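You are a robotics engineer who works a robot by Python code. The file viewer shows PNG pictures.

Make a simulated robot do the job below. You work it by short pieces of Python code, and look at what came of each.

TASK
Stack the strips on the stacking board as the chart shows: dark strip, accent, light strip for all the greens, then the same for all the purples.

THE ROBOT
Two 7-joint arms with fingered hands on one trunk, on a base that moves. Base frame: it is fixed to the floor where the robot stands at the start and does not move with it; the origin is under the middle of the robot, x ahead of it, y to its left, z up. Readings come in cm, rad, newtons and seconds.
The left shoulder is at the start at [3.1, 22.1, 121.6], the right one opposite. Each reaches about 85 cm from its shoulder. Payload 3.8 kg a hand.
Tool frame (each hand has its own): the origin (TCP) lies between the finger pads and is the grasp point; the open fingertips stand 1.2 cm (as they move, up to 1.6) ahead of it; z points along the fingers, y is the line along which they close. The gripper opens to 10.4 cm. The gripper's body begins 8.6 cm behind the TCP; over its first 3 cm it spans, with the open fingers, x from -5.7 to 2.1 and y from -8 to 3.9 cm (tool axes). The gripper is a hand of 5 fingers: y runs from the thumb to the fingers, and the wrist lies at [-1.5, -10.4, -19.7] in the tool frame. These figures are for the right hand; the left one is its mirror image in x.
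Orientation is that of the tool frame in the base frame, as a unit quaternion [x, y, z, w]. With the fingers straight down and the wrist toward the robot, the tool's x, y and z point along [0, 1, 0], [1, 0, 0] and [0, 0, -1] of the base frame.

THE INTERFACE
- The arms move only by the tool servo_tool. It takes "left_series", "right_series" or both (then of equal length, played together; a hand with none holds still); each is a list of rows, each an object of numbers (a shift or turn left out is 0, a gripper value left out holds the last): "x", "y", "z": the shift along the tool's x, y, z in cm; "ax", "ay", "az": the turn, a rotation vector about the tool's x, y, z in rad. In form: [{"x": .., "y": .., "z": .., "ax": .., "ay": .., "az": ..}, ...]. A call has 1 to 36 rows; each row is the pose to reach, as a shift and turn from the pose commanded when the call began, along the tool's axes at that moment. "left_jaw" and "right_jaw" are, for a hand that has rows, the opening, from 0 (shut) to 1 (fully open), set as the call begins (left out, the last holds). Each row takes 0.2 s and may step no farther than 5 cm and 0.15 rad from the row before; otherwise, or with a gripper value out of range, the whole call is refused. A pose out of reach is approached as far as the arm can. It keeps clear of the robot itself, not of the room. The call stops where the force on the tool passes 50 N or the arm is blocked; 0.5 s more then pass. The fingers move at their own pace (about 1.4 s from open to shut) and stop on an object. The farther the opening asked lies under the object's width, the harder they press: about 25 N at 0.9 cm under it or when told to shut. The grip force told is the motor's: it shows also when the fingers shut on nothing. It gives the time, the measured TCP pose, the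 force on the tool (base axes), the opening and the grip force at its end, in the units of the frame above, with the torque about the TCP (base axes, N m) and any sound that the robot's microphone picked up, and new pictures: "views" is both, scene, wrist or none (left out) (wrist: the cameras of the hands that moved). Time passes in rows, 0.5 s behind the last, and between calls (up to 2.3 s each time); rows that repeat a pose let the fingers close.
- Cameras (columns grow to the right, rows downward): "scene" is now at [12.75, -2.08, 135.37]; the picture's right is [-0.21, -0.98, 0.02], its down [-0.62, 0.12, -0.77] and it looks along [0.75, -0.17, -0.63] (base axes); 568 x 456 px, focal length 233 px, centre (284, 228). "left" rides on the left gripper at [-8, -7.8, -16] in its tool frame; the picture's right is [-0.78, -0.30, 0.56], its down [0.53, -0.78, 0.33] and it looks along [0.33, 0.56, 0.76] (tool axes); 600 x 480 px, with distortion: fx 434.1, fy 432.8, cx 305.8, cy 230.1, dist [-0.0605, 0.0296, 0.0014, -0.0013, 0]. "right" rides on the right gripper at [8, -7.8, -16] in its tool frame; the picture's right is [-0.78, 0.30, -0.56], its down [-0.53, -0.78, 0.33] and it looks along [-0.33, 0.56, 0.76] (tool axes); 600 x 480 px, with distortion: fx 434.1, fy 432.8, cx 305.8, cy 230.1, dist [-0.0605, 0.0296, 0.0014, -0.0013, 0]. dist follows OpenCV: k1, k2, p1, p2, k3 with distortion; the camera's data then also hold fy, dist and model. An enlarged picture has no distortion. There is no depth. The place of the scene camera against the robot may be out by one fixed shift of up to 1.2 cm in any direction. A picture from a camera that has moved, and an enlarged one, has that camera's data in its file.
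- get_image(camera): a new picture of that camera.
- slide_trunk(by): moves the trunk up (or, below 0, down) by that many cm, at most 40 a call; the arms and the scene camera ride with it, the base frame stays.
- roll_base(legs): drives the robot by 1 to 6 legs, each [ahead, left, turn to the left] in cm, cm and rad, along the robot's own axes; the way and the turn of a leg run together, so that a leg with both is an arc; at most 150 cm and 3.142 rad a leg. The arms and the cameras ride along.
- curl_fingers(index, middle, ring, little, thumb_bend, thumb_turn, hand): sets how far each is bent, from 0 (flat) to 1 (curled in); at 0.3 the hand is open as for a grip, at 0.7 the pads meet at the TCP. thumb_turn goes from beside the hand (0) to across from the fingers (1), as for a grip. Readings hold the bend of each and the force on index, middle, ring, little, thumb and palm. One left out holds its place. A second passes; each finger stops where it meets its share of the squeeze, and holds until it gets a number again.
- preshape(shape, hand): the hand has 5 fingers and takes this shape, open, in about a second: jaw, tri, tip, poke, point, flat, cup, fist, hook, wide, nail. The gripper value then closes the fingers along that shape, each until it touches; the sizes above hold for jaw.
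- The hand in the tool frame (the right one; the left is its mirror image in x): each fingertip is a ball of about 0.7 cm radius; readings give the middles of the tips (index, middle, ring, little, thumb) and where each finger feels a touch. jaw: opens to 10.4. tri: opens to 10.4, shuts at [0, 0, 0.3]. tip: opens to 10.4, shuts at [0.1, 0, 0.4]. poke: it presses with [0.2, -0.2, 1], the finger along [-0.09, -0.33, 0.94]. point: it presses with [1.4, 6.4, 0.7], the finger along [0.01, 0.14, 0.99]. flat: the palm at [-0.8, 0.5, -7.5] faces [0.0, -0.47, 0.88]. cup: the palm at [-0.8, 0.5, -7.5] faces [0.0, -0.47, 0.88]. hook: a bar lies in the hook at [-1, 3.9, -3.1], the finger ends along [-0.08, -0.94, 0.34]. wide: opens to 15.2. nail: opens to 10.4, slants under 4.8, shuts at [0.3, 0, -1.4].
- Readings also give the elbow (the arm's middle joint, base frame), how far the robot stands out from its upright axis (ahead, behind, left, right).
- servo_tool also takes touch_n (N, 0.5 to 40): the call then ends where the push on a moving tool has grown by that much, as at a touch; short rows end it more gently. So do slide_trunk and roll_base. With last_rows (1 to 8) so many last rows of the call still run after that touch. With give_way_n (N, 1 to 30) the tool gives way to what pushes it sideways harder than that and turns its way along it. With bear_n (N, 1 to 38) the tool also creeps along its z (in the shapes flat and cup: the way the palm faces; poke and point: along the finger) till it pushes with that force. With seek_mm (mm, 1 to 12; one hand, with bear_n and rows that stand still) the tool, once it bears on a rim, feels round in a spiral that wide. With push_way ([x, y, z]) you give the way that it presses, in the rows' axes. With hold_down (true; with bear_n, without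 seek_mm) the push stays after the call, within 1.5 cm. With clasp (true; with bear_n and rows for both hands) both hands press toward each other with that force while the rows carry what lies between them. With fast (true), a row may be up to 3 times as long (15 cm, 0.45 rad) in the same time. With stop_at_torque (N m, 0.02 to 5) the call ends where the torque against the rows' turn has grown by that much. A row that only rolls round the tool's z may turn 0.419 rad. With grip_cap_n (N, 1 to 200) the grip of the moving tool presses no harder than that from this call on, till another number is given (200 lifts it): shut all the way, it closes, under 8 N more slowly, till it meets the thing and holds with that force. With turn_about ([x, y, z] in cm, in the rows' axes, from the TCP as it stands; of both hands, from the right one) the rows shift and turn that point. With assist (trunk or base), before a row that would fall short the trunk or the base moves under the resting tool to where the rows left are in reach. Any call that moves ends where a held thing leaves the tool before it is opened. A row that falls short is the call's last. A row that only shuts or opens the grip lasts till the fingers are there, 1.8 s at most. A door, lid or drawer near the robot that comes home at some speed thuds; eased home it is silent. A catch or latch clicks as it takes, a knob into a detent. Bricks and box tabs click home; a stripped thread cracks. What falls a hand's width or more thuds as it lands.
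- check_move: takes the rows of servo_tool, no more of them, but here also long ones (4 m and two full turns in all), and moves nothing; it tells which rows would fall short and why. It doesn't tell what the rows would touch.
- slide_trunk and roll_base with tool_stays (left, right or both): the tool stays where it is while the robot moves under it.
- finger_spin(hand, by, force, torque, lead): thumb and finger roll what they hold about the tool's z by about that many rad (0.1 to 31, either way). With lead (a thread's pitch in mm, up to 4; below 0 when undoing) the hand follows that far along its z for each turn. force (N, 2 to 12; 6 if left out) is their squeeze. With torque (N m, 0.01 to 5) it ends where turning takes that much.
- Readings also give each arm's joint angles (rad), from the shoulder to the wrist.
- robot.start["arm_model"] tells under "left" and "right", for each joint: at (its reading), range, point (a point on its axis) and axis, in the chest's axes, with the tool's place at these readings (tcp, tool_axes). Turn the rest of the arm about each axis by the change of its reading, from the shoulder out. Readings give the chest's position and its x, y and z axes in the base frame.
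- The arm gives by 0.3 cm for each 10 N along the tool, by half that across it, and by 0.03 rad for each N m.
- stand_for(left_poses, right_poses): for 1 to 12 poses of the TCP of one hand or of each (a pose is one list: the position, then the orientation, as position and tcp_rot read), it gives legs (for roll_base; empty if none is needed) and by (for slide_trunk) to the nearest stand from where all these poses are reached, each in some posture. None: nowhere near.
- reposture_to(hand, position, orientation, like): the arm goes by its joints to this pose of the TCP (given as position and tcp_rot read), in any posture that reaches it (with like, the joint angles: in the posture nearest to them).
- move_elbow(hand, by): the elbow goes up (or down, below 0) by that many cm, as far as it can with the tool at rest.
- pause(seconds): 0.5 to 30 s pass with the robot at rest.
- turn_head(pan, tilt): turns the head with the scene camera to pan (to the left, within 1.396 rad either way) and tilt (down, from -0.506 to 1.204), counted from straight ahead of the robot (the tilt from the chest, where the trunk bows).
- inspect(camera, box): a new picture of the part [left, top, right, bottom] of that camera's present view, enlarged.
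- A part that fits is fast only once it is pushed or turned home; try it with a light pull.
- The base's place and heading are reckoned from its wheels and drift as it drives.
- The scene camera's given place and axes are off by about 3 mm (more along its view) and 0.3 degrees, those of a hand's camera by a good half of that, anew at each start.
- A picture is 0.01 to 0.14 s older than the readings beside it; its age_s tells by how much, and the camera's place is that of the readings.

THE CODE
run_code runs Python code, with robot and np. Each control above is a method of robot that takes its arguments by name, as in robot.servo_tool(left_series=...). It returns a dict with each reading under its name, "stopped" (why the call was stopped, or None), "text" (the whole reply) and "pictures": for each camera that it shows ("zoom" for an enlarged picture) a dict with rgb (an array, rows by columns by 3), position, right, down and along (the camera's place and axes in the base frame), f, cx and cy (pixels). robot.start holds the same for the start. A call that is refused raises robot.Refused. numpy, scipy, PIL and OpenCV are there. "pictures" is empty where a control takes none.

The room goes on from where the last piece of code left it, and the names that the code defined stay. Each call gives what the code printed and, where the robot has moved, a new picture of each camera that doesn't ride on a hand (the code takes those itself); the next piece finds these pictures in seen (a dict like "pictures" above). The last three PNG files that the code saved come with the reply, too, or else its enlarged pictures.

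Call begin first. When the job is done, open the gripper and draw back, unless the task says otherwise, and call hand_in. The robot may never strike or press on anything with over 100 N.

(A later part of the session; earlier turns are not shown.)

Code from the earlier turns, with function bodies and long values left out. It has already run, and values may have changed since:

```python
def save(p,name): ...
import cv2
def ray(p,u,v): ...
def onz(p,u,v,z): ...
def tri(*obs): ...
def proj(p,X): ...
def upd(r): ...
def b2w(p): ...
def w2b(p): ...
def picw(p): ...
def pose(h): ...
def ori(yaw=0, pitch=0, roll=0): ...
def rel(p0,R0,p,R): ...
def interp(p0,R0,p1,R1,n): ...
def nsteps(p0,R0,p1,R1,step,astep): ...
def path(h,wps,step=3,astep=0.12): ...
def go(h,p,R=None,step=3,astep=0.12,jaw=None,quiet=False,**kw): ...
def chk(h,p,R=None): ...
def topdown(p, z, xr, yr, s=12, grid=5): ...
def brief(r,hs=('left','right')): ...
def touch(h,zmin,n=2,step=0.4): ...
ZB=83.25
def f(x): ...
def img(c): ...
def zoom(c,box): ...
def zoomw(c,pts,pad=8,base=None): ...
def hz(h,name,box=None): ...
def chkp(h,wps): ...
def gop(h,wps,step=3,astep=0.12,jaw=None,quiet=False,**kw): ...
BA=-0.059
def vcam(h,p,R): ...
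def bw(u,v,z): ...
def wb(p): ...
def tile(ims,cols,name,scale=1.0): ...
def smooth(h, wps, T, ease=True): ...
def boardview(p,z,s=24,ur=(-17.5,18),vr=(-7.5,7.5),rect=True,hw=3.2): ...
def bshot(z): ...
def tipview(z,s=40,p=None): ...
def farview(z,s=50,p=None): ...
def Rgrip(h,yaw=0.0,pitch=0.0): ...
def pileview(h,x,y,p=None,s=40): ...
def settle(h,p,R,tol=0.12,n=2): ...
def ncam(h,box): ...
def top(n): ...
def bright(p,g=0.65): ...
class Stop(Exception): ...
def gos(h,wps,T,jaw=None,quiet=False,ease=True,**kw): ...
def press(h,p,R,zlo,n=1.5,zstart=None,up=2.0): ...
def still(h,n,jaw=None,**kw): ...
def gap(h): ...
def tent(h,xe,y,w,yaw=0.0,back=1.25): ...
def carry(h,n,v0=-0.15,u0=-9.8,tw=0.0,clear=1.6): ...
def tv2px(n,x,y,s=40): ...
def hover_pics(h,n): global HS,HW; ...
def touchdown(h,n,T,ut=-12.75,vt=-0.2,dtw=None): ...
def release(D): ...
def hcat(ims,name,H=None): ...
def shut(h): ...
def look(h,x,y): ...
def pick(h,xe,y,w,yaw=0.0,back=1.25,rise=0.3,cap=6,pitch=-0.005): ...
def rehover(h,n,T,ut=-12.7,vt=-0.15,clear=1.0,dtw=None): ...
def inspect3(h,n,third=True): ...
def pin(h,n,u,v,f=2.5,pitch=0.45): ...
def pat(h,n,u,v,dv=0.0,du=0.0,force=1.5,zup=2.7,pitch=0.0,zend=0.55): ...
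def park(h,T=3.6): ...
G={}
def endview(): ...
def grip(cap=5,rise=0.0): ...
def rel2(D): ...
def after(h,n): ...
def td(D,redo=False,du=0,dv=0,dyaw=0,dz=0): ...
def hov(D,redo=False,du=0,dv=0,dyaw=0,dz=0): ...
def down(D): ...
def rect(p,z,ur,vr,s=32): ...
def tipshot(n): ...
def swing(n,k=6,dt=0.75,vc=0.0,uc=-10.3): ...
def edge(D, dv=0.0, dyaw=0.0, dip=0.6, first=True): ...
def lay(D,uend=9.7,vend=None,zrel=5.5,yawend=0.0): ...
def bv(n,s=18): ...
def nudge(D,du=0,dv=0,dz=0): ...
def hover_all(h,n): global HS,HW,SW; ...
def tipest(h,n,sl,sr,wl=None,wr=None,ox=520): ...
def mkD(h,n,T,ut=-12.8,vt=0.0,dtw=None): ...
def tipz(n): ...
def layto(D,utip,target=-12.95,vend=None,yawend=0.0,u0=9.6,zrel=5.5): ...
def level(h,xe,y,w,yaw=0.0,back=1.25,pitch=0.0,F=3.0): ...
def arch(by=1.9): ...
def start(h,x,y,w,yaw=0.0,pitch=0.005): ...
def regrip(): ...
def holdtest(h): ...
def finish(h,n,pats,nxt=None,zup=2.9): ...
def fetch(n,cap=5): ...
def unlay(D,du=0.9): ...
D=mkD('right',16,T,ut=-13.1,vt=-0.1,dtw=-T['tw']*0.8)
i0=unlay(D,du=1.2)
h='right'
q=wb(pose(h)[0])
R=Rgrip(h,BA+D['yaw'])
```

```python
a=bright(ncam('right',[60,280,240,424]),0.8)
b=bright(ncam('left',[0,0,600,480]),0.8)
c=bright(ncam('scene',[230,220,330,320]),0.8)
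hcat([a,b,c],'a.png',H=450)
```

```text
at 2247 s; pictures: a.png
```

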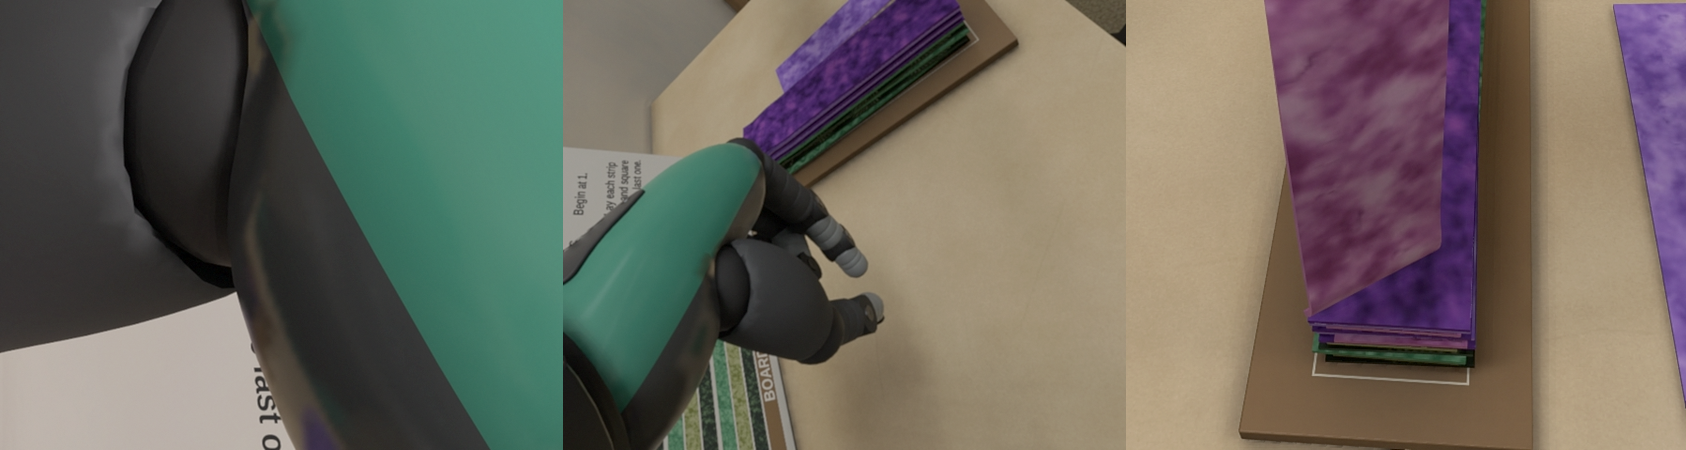

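```python
p,R=pose('left'); print(p)
gos('left',[(p+np.array([-3,0,7.0]),R)],2.0,quiet=True)
pts=[bw(u,v,zz) for u in(-16,-6) for v in(-3,3) for zz in (top(16)-1,top(16)+8)]
a=zoomw('left',pts,pad=5); b=zoomw('right',pts,pad=5)
hcat([a,b],'a.png',H=500)
```

```text
[61.91648255 28.00321033 97.05      ]
at 2251 s; pictures: scene, a.png
```

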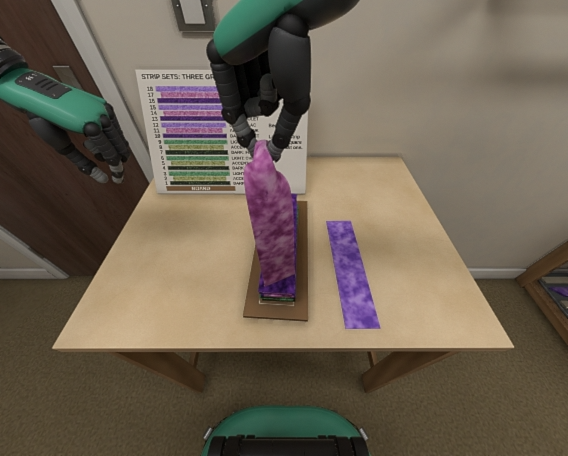

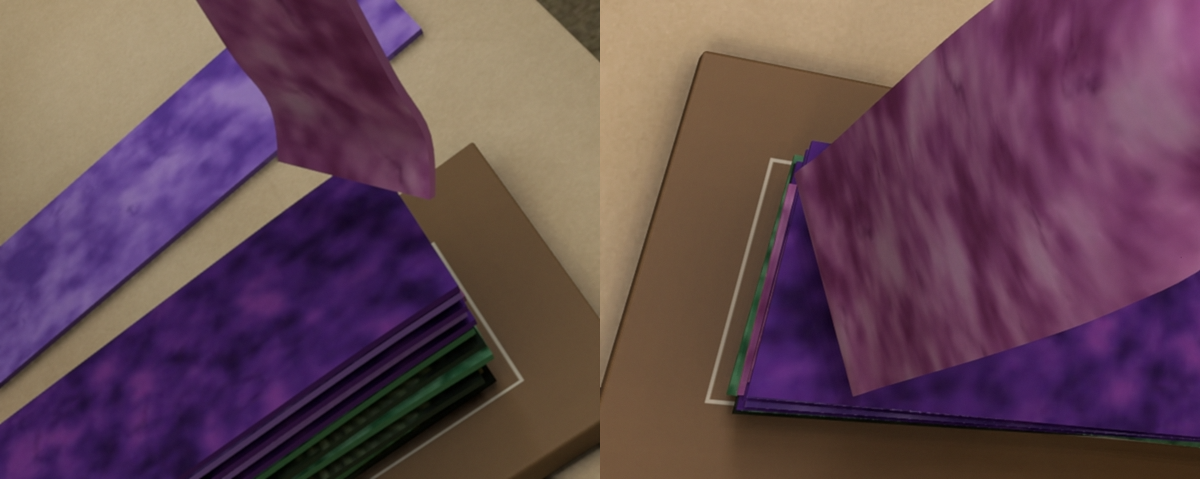

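```python
h='right'
gos(h,[(bw(-11.2,0.0,113.3),Rgrip(h,BA-0.45))],3.0,quiet=True)
robot.pause(seconds=3)
print(wb(pose(h)[0]),gap(h))
ims=hover_all(h,16)
hcat(ims,'a.png')
```

```text
[-11.20636243   0.06773144 113.17      ] (0.26, 0.09)
swing v [1.   1.16 0.59 0.   0.03 0.  ] mean rel last [-0.19  0.58] amp [0.19 0.58] q 0.97
at 2262 s; pictures: scene, a.png
```

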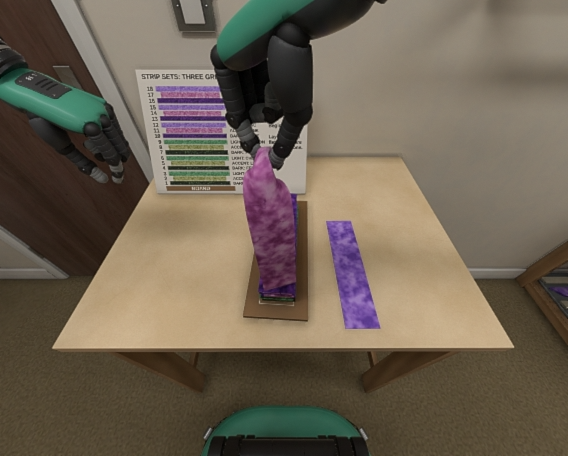

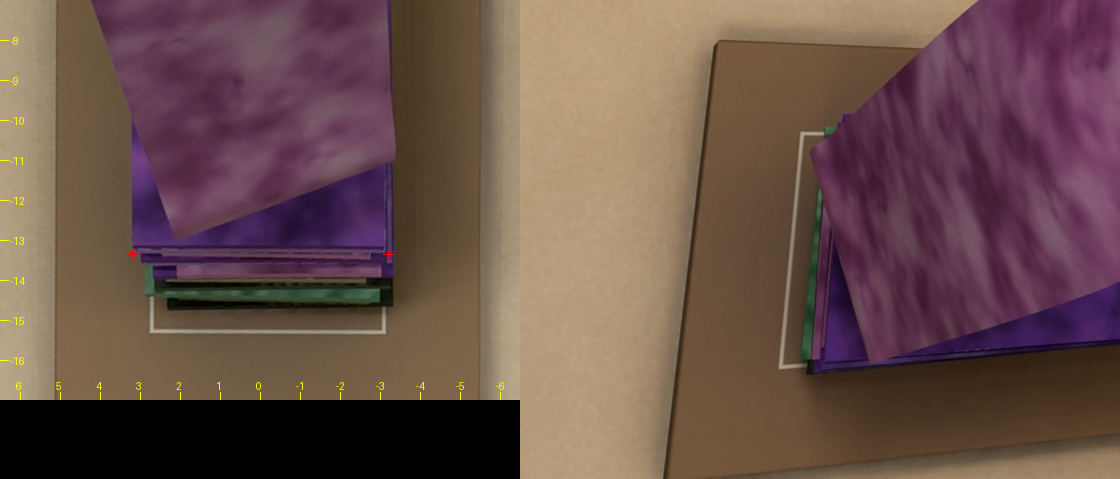

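```python
T=tipest('right',16,(176,238),(394,160),(810,151),(872,363))
pts=[bw(u,v,zz) for u in(-17,-8) for v in(-3,3) for zz in (top(16)-3,top(16)+6)]
a=zoomw('left',pts,pad=5)
hcat([a],'a.png',H=500); print(top(16))
```

```text
corner z 91.39 res [-0.   -0.08]
corner z 91.17 res [-0.   -0.03]
tip [-13.87  -0.21  91.28] width 5.31 twist 0.364 off [ -2.66  -0.28 -21.88] hand yaw -0.445
87.89
at 2262 s; pictures: a.png
```

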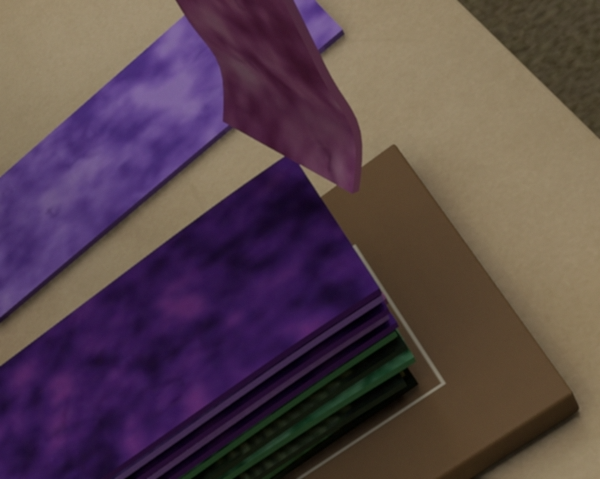

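```python
h='right'; ims=[]
gos(h,[(bw(-13.2,0.0,113.0),Rgrip(h,BA-0.58))],3.6,quiet=True)
robot.pause(seconds=1.5)
gos(h,[(bw(-13.2,0.0,109.3),Rgrip(h,BA-0.58))],3.0,quiet=True)
ims.append(zoomw('left',pts,pad=5))
gos(h,[(bw(-9.0,0.1,109.1),Rgrip(h,BA-0.48))],6.0,quiet=True)
ims.append(zoomw('left',pts,pad=5)); ims.append(tipview(top(16),s=32))
print(wb(pose(h)[0]),gap(h))
hcat(ims,'a.png',H=380)
```

```text
[ -8.94431073   0.13193514 109.08      ] (0.26, 0.09)
at 2278 s; pictures: scene, a.png
```

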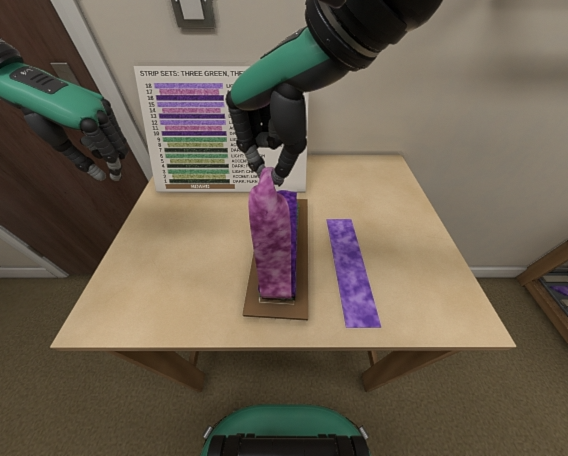

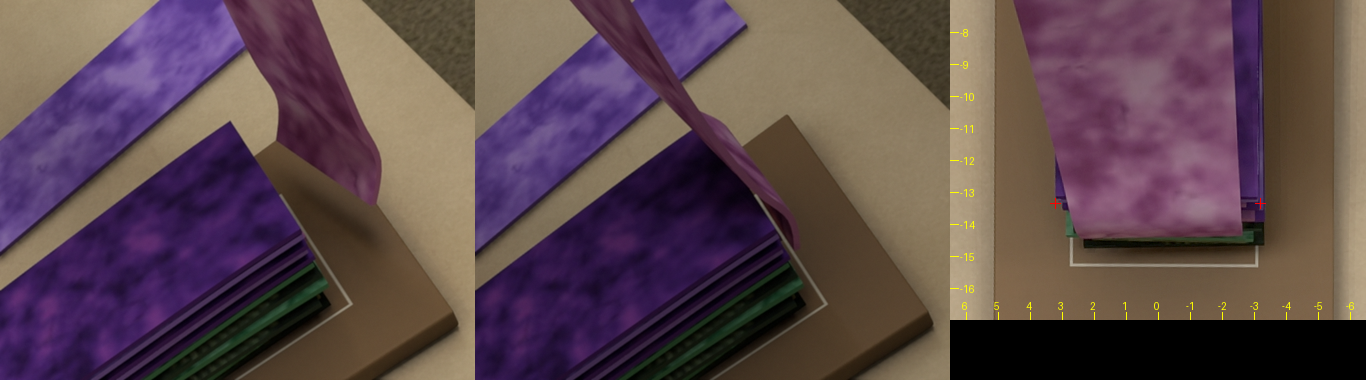

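```python
gos(h,[(bw(-5.9,0.3,107.0),Rgrip(h,BA-0.36))],2.6,quiet=True)
D['yaw']=-0.36
ims=lay(D,uend=8.8,vend=0.45,yawend=-0.05)
hcat(ims+[zoomw('left',pts,pad=5),tipview(top(17),s=32)],'a.png',H=450)
```

```text
laid [ 8.64  0.48 93.46] (0.26, 0.09)
at 2287 s; pictures: scene, a.png
```

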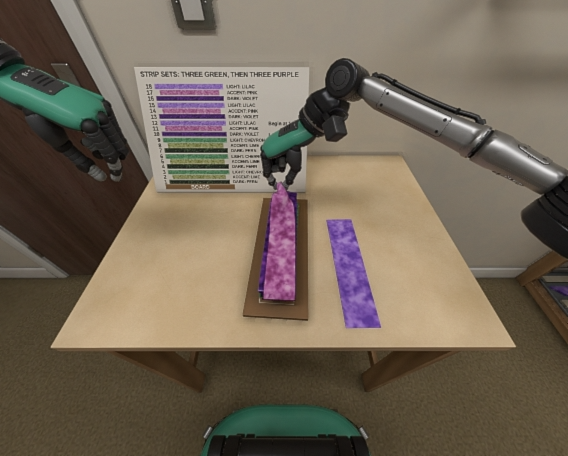

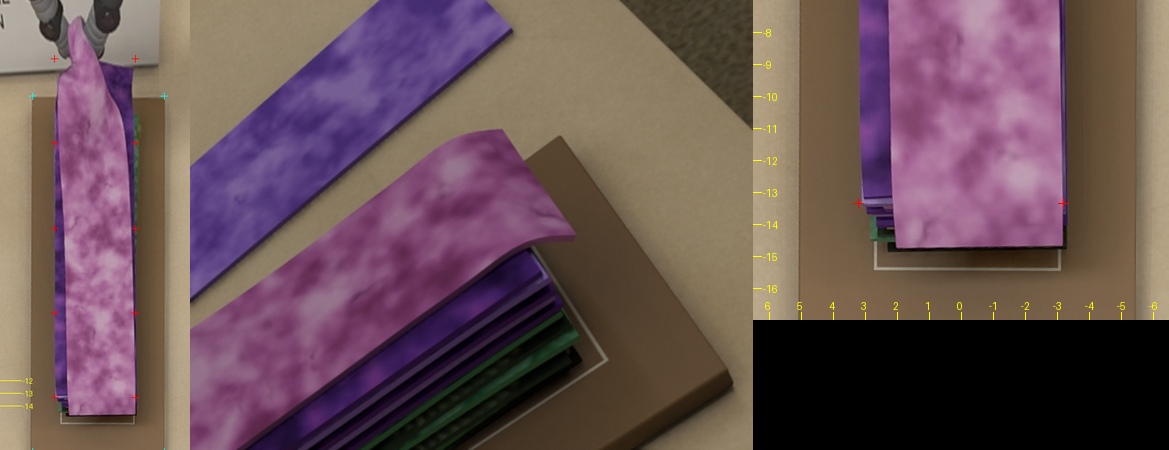

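```python
h='right'; ims=[]
q=wb(pose(h)[0]); e=np.array([-5.6,0.3,107.3]); wps=[]
for a,b in ((0.25,0.3),(0.5,0.4),(0.75,0.25)):
    p=q+(e-q)*a+np.array([b,0,b])*0.6
    wps.append((bw(*p),Rgrip(h,BA-0.36*a)))
wps.append((bw(*e),Rgrip(h,BA-0.36)))
gos(h,wps,6.0,quiet=True)
ims.append(zoomw('left',pts,pad=5))
gos(h,[(bw(-9.0,0.2,109.4),Rgrip(h,BA-0.48)),(bw(-12.6,0.4,109.8),Rgrip(h,BA-0.55))],6.0,quiet=True)
gos(h,[(bw(-12.6,0.6,109.3),Rgrip(h,BA-0.55))],2.0,quiet=True)
ims.append(zoomw('left',pts,pad=5))
gos(h,[(bw(-9.0,0.65,109.1),Rgrip(h,BA-0.48))],6.0,quiet=True)
ims.append(zoomw('left',pts,pad=5)); ims.append(tipview(top(16),s=32))
print(wb(pose(h)[0]),gap(h))
hcat(ims,'a.png',H=330)
```

```text
[ -8.96713559   0.60435342 109.15      ] (0.26, 0.09)
at 2309 s; pictures: scene, a.png
```

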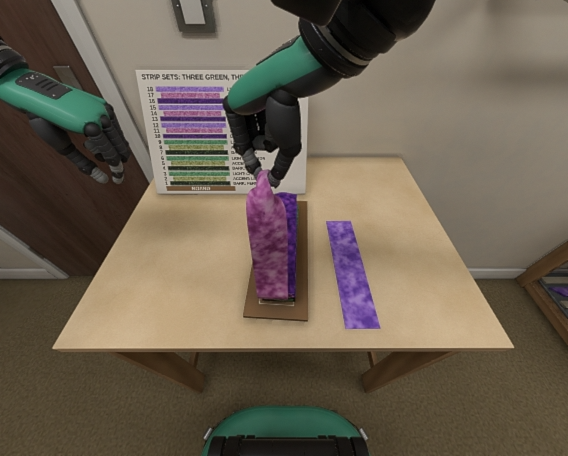

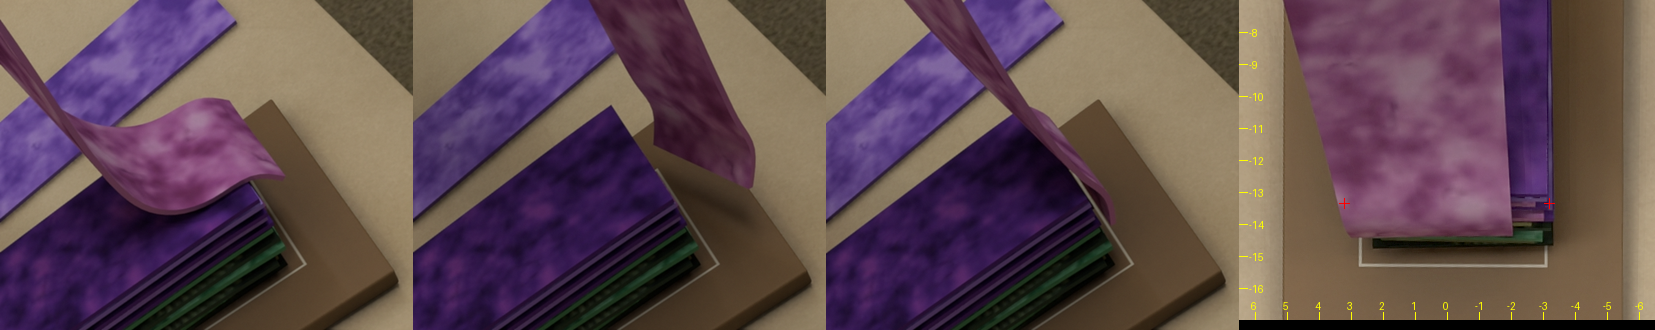

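```python
gos(h,[(bw(-5.9,0.8,107.0),Rgrip(h,BA-0.36))],2.6,quiet=True)
D['yaw']=-0.36
ims=lay(D,uend=8.8,vend=0.2,yawend=-0.05)
hcat(ims+[zoomw('left',pts,pad=5),tipview(top(17),s=32)],'a.png',H=450)
```

```text
laid [ 8.77  0.19 93.47] (0.26, 0.09)
at 2317 s; pictures: scene, a.png
```

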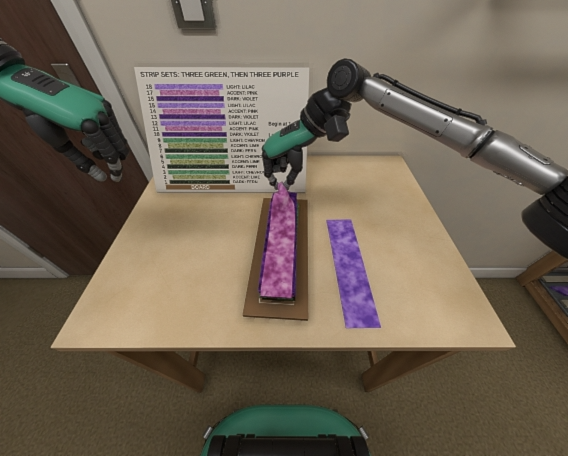

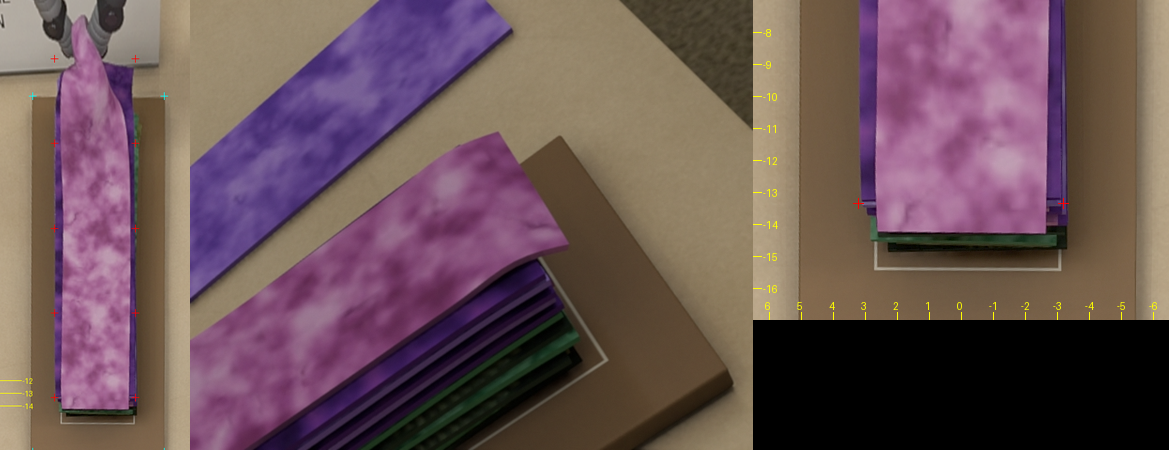

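```python
def draw(D,utip,uu,target=-13.1,vv=0.0,yawend=0.0,zrel=5.5):
    n=D['n']+1; z=top(n); h=D['h']
    ref=rect(tipz(n),z,(-16,-8),(-4,4),s=40); r0=int((-8-(utip+3.0))*40); tpl=ref[r0:r0+100,90:230]
    def disp():
        a=rect(tipz(n),z,(-16,-8),(-4,4),s=40); m=cv2.matchTemplate(a,tpl,cv2.TM_CCOEFF_NORMED); _,mx,_,loc=cv2.minMaxLoc(m)
        return -(loc[1]-r0)/40,-(loc[0]-90)/40,mx
    R=Rgrip(h,BA+yawend)
    for i in range(8):
        du,dv,mx=disp(); need=target-(utip+du); print('  tip %.2f dv %.2f q %.2f hand'%(utip+du,dv,mx),wb(pose(h)[0]).round(2))
        if need<0.2 or mx<0.6 or uu>11.7: break
        uu+=min(max(need*0.6,0.2),0.45)
        gos(h,[(bw(uu,vv,top(D['n'])+zrel),R)],1.0,quiet=True)
    return [bv(n),tipview(top(n),s=32)]
hcat(draw(D,-14.25,8.8,vv=0.15,yawend=-0.05)+[zoomw('left',pts,pad=5)],'a.png',H=450)
```

```text
tip -14.25 dv 0.00 q 1.00 hand [ 8.77  0.19 93.47]
  tip -13.78 dv -0.10 q 0.99 hand [ 9.16  0.03 93.43]
  tip -13.15 dv -0.28 q 0.99 hand [ 9.71  0.19 93.36]
at 2320 s; pictures: scene, a.png
```

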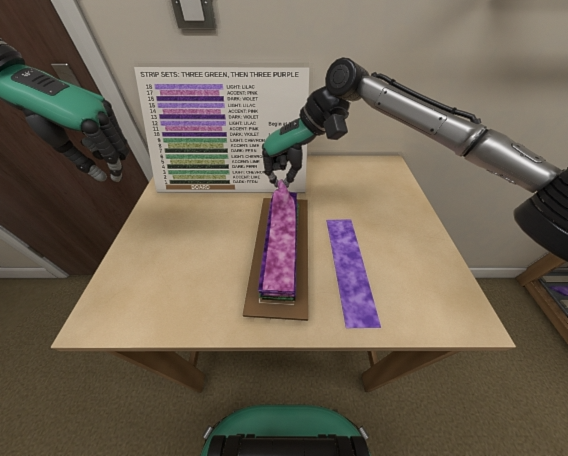

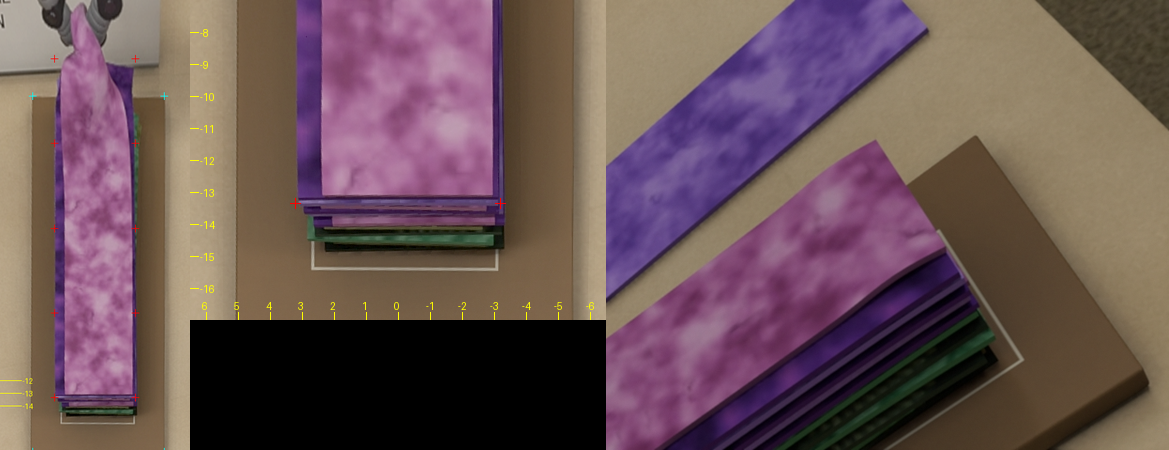

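```python
hcat(rel2(D),'a.png',H=380)
```

```text
at 2323 s; pictures: scene, a.png
```

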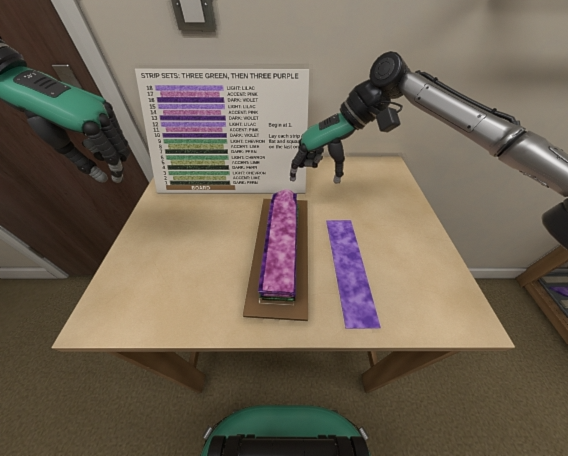

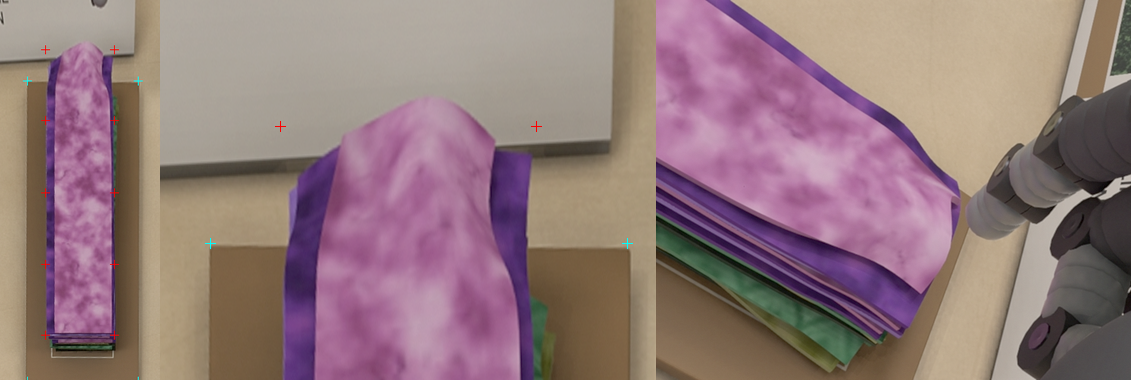

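```python
finish('right',17,[(8.3,-0.35,0.0),(9.8,-0.35,0.0),(11.2,-0.35,0.0),(12.3,-0.35,0.0)],('right',70.0,-13.0),zup=3.5)
```

```text
pat [ 8.25 -0.34 89.19] over top 1.01 True
pat [ 9.83 -0.46 88.85] over top 0.67 True
pat [11.27 -0.44 88.78] over top 0.60 True
pat [12.28 -0.5  88.75] over top 0.57 True
at 2357 s; pictures: scene, a.png
```

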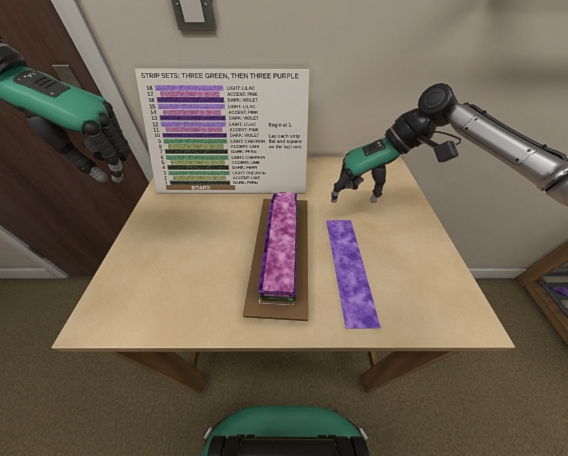

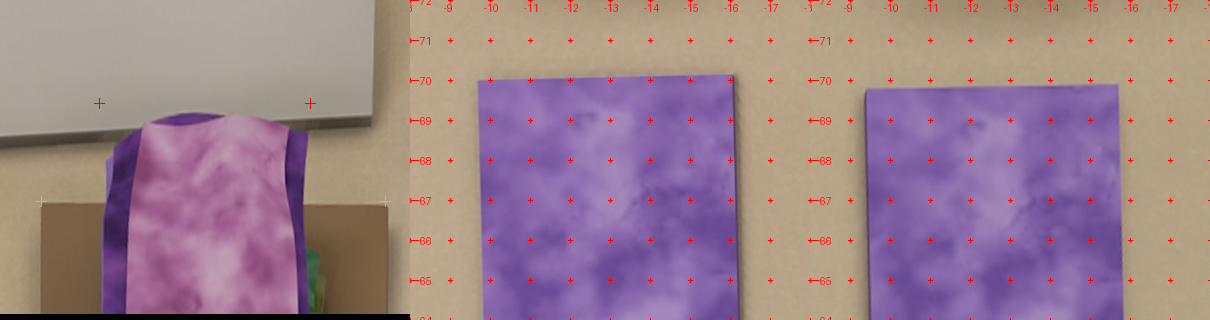

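```python
gos('left',[(bw(8,20,98),Rgrip('left',BA,0.0)),(bw(8,16,92),Rgrip('left',BA,0.35)),(bw(8,16,89),Rgrip('left',BA,0.7))],5.0,quiet=True)
pf=[bw(u,v,zz) for u in(6,14) for v in(-3.3,3.3) for zz in (ZB,top(17)+1.5)]
a=zoomw('left',pf,pad=5)
gos('right',[(bw(14,-12,top(17)+9),Rgrip('right',BA)),(bw(14,-8,top(17)+5),Rgrip('right',BA))],3.0,quiet=True)
b=zoomw('right',pf,pad=5)
hcat([a,b],'a.png',H=500)
```

```text
at 2366 s; pictures: scene, a.png
```

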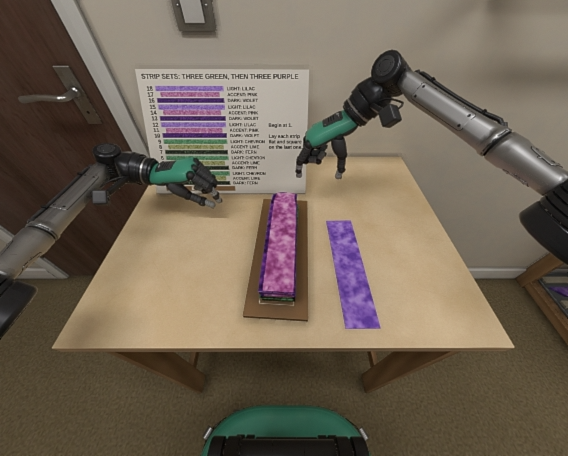

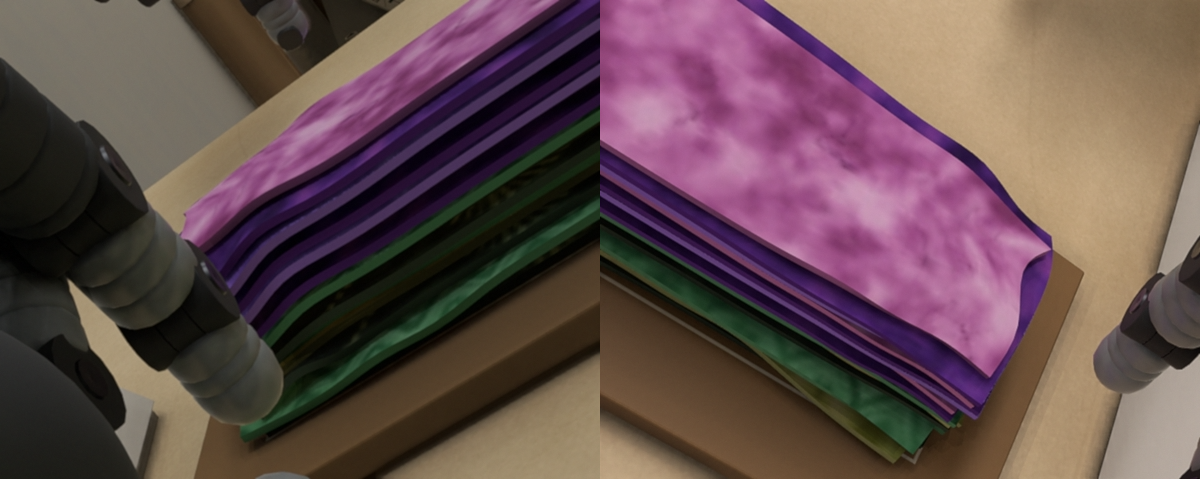

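```python
h='right'
shut(h)
pat(h,17,12.0,1.1,dv=0.8,zup=2.6,zend=0.4)
pat(h,17,11.6,-1.9,dv=-0.8,zup=2.6,zend=0.4)
gos('right',[(bw(14,-8,top(17)+5),Rgrip('right',BA))],2.0,quiet=True)
b=zoomw('right',pf,pad=5); a=zoomw('left',pf,pad=5)
hcat([farview(top(17),s=33),a,b],'a.png',H=400)
```

```text
pat [11.82  1.15 88.83] over top 0.65 True
pat [11.6  -1.92 88.54] over top 0.36 False
at 2389 s; pictures: scene, a.png
```

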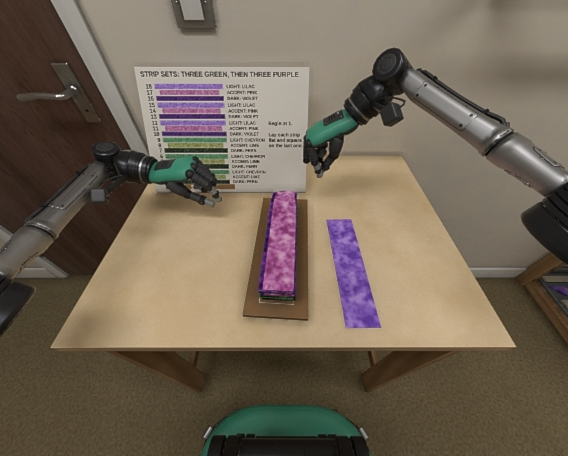

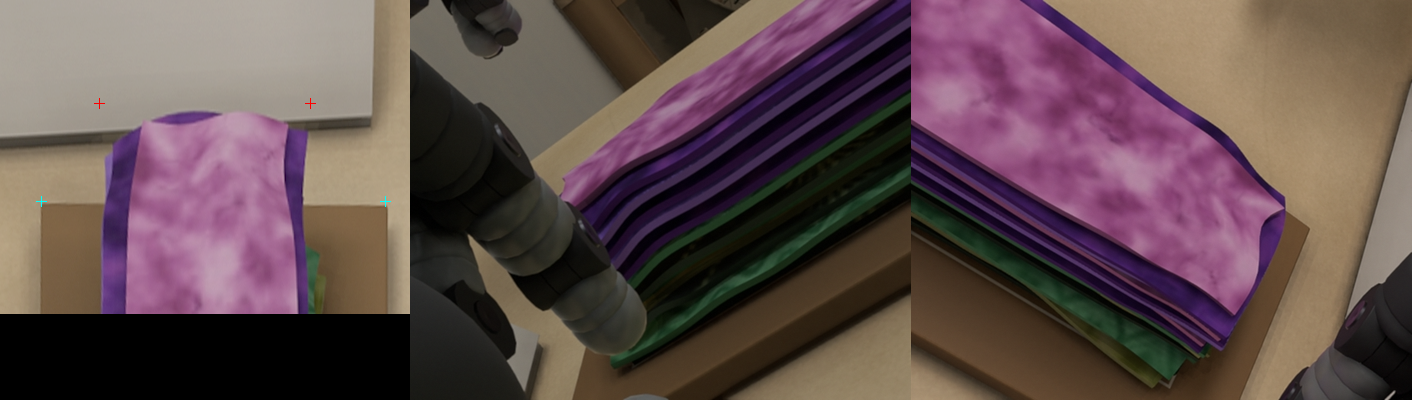

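```python
gos('left',[(bw(8,18,93),Rgrip('left',BA,0.35)),(np.array([59.0,28.0,103.0]),Rgrip('left',BA,0.0))],4.0,quiet=True)
ims=look('right',70.0,-13.0)
start('right',70.0,-12.78,6.3,yaw=0.022,pitch=0.002)
```

```text
level 0.002 [ 69.47 -12.72  83.2 ] 0.0 2.9
 level -0.008 [ 69.31 -12.87  83.16] 1.1 1.0
arch (5.54, 0.05) [2.7, 0.0, 0.0, 0.1, 0.9, 0.1] [ 69.3  -12.81  83.11]
arch (2.6, 0.11) [3.1, 0.1, 0.1, 0.0, 0.0, 0.0] [ 69.28 -12.78  83.1 ]
at 2409 s; pictures: scene, a.png
```

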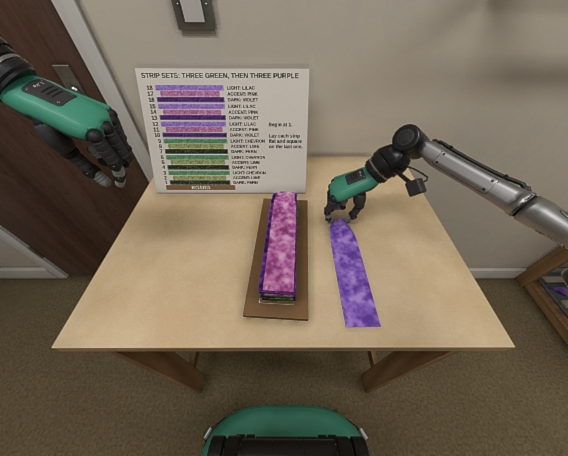

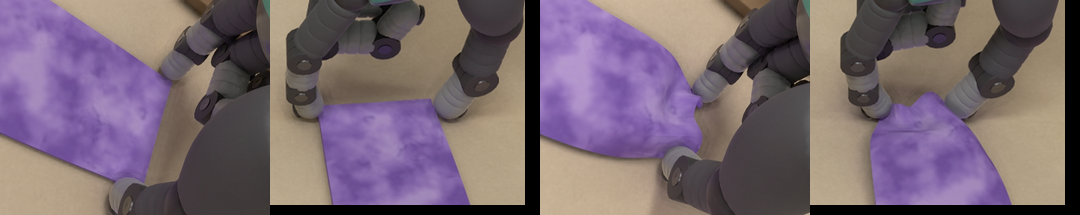

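```python
h='right'
p,R=pose(h)
gos(h,[(p+np.array([0,0,0.15]),R)],0.6,quiet=True)
still(h,3,0.8,grip_cap_n=200)
gos(h,[(p+np.array([0,0,4.0]),R)],1.4,quiet=True)
ims=look('right',70.0,-13.0)
hcat(ims+[zoomw('right',[np.array([x,y,82.3]) for x in (64,72) for y in (-17,-9)],pad=5)],'a.png',H=400)
```

```text
at 2416 s; pictures: scene, a.png
```

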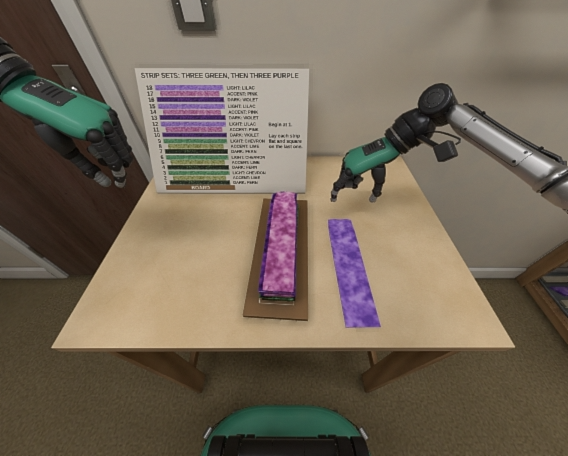

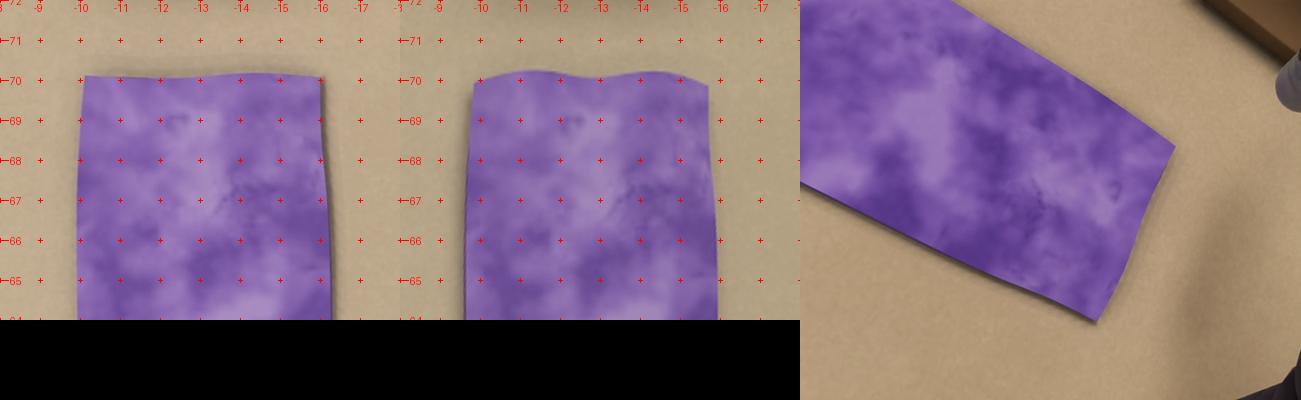

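```python
level('right',70.05,-12.92,6.15,yaw=0.01,back=1.6,pitch=-0.004)
ims=[arch(0.9),endview(),arch(1.6),endview()]
tile(ims,4,'a.png',0.45)
```

```text
level -0.004 [ 68.54 -12.89  83.15] 2.7 0.0
 level 0.006 [ 68.31 -12.87  83.16] 0.3 2.6
 level 0.002 [ 68.52 -13.03  83.11] 2.1 0.3
 level 0.006 [ 68.45 -12.72  83.1 ] 2.1 1.7
arch (3.89, -0.04) [2.1, 0.0, 0.0, 0.0, 0.9, 0.0] [ 68.46 -12.73  83.1 ]
arch (4.69, -0.04) [0.0, 0.0, 0.1, 0.1, 4.0, 0.1] [ 68.42 -12.66  83.11]
at 2433 s; pictures: scene, a.png
```

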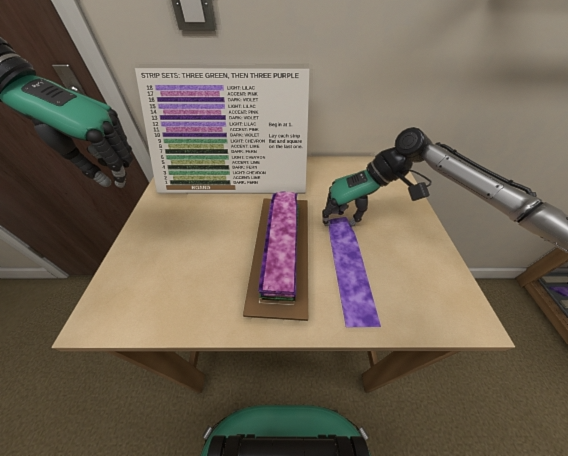

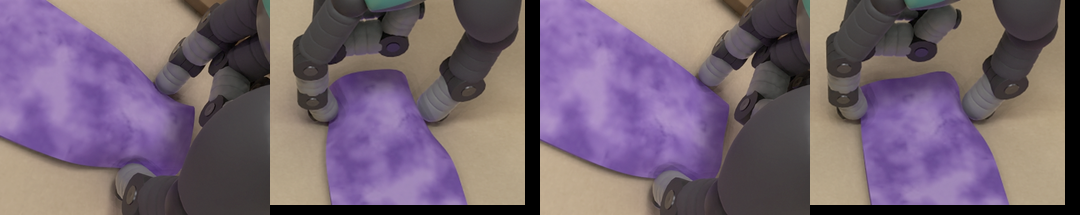

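```python
ims=[arch(2.7),endview()]
tile(ims,2,'a.png',0.7)
```

```text
arch (2.92, -0.25) [0.0, 0.1, 0.0, 0.1, 4.1, 0.1] [ 68.41 -12.93  83.23]
at 2435 s; pictures: scene, a.png
```

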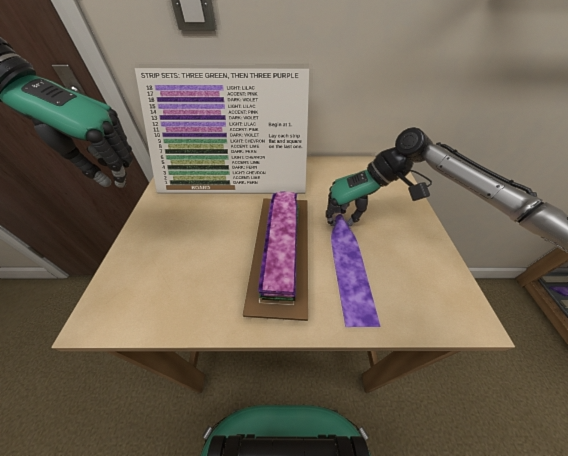

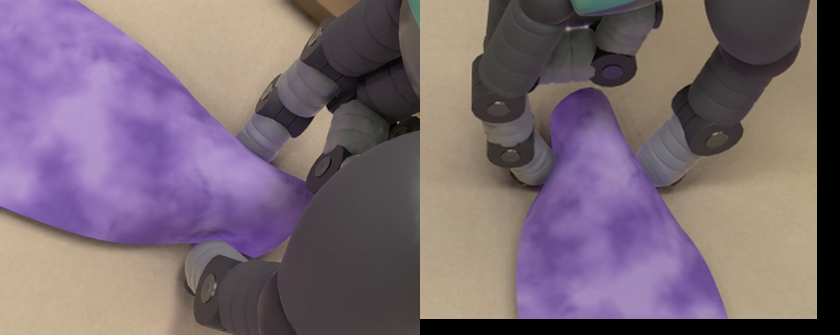

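```python
G['x']=69.25
fetch(17)
```

```text
[(1.67, -0.22), (3.01, -0.18), (1.05, -0.16)]
grip at [ 68.45 -13.03  83.32]
[(0.45, -0.17), (0.16, -0.06), (0.16, -0.06), (0.16, -0.06)] 4.6
hold (0.16, -0.06) (0.16, -0.06) 0.63
peeled (0.26, -0.1)
hover [-10.4   -0.04 112.74] (0.26, -0.1)
swing v [ 0.25 -0.12 -0.5  -0.25  0.16  0.  ] mean rel last [ 0.02 -0.12] amp [0.02 0.38] q 0.99
at 2475 s; pictures: scene, b.png, a.png
```

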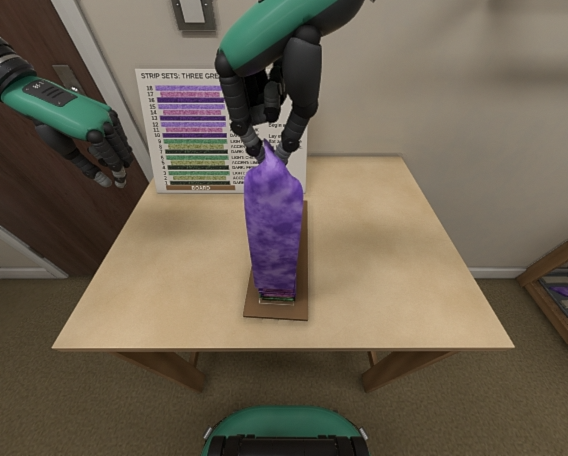

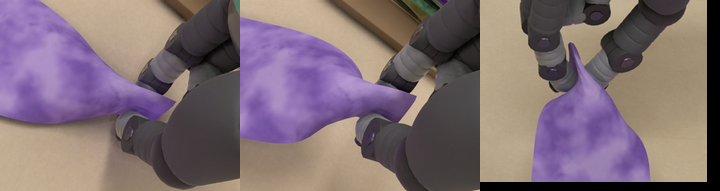

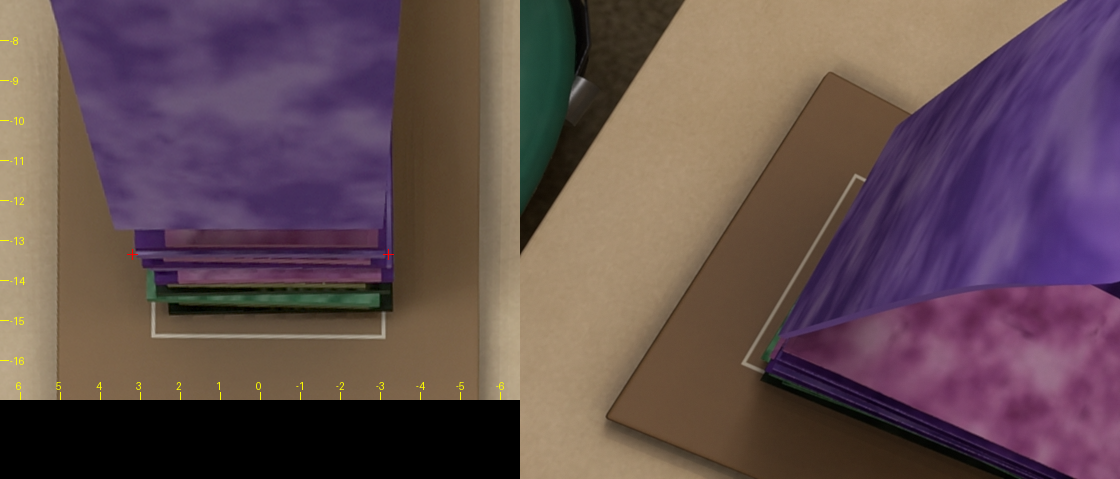

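```python
T=tipest('right',17,(115,228),(382,229),None,(778,336))
D=mkD('right',17,T,ut=-13.05,vt=0.0,dtw=-T['tw']*0.8)
hcat(edge(D,dip=0.5)+[zoomw('left',pts,pad=5)],'a.png')
```

```text
corner z 89.92 res [-0.    0.02]
tip [-13.55   0.04  89.92] width 6.37 twist -0.004 off [ -3.15   0.09 -22.82] hand yaw 0.002
{'u': -9.9, 'v': -0.08, 'z': 111.0, 'yaw': 0.0, 'h': 'right', 'n': 17, 'vt': 0.0}
down [ -5.97  -0.09 108.69] (0.26, -0.1)
at 2492 s; pictures: scene, a.png
```

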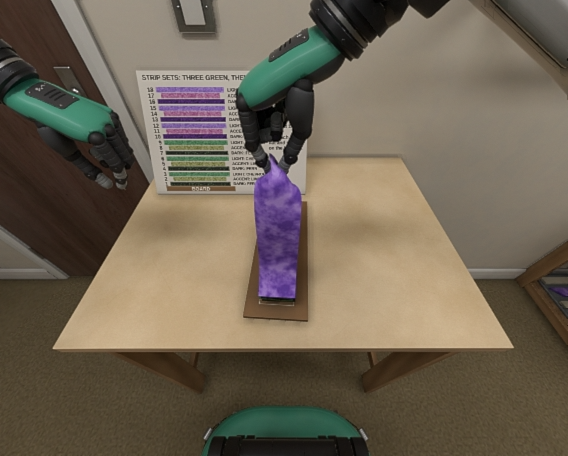

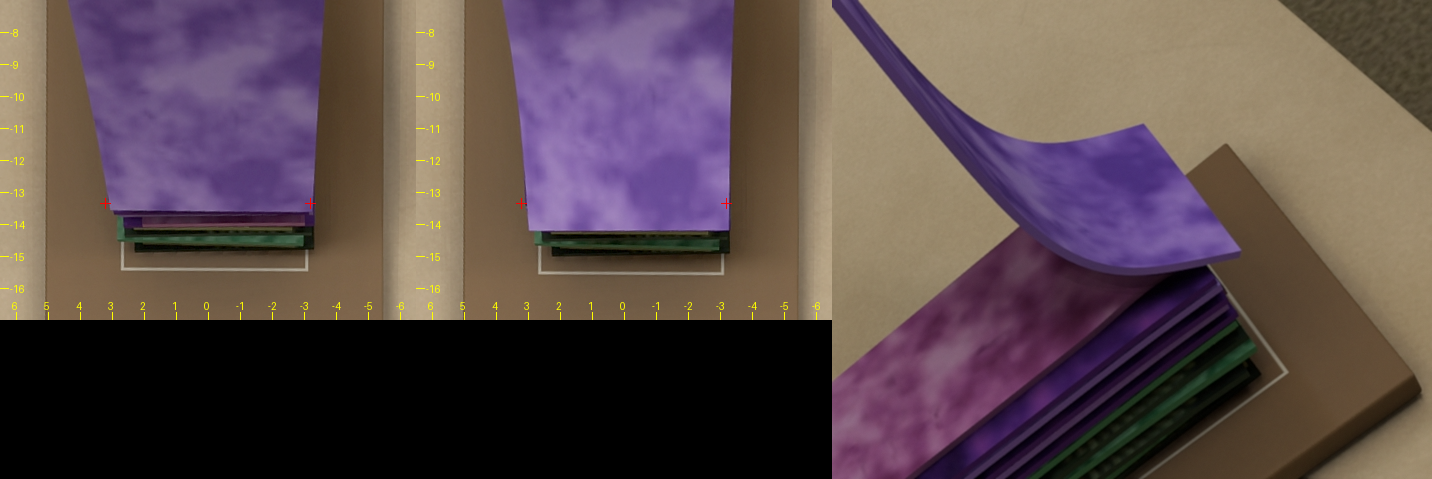

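```python
hcat(layto(D,-14.2,target=-13.1,vend=-0.15,yawend=0,u0=9.3),'a.png',H=500)
```

```text
laid [ 9.13 -0.09 93.73] (0.26, -0.1)
  tip -14.15 dv 0.03 q 0.99 hand [ 9.13 -0.09 93.73]
  tip -13.70 dv -0.03 q 1.00 hand [ 9.93 -0.2  93.59]
  tip -13.20 dv -0.05 q 1.00 hand [10.55 -0.17 93.85]
at 2503 s; pictures: scene, a.png
```

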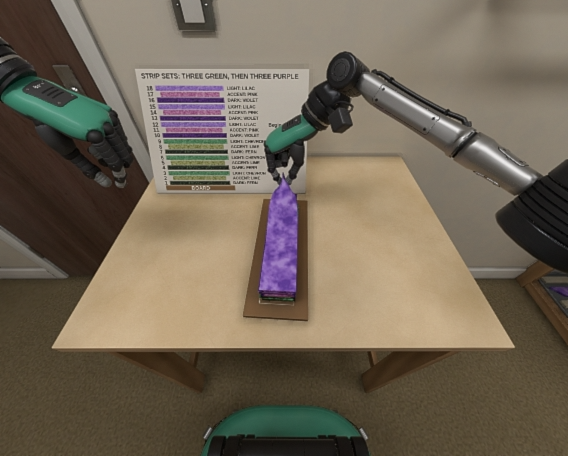

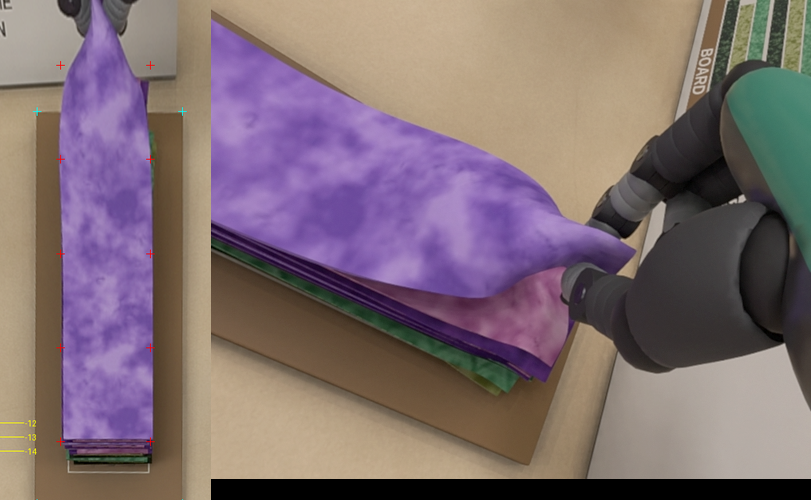

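```python
hcat(rel2(D),'a.png',H=380)
```

```text
at 2506 s; pictures: scene, a.png
```

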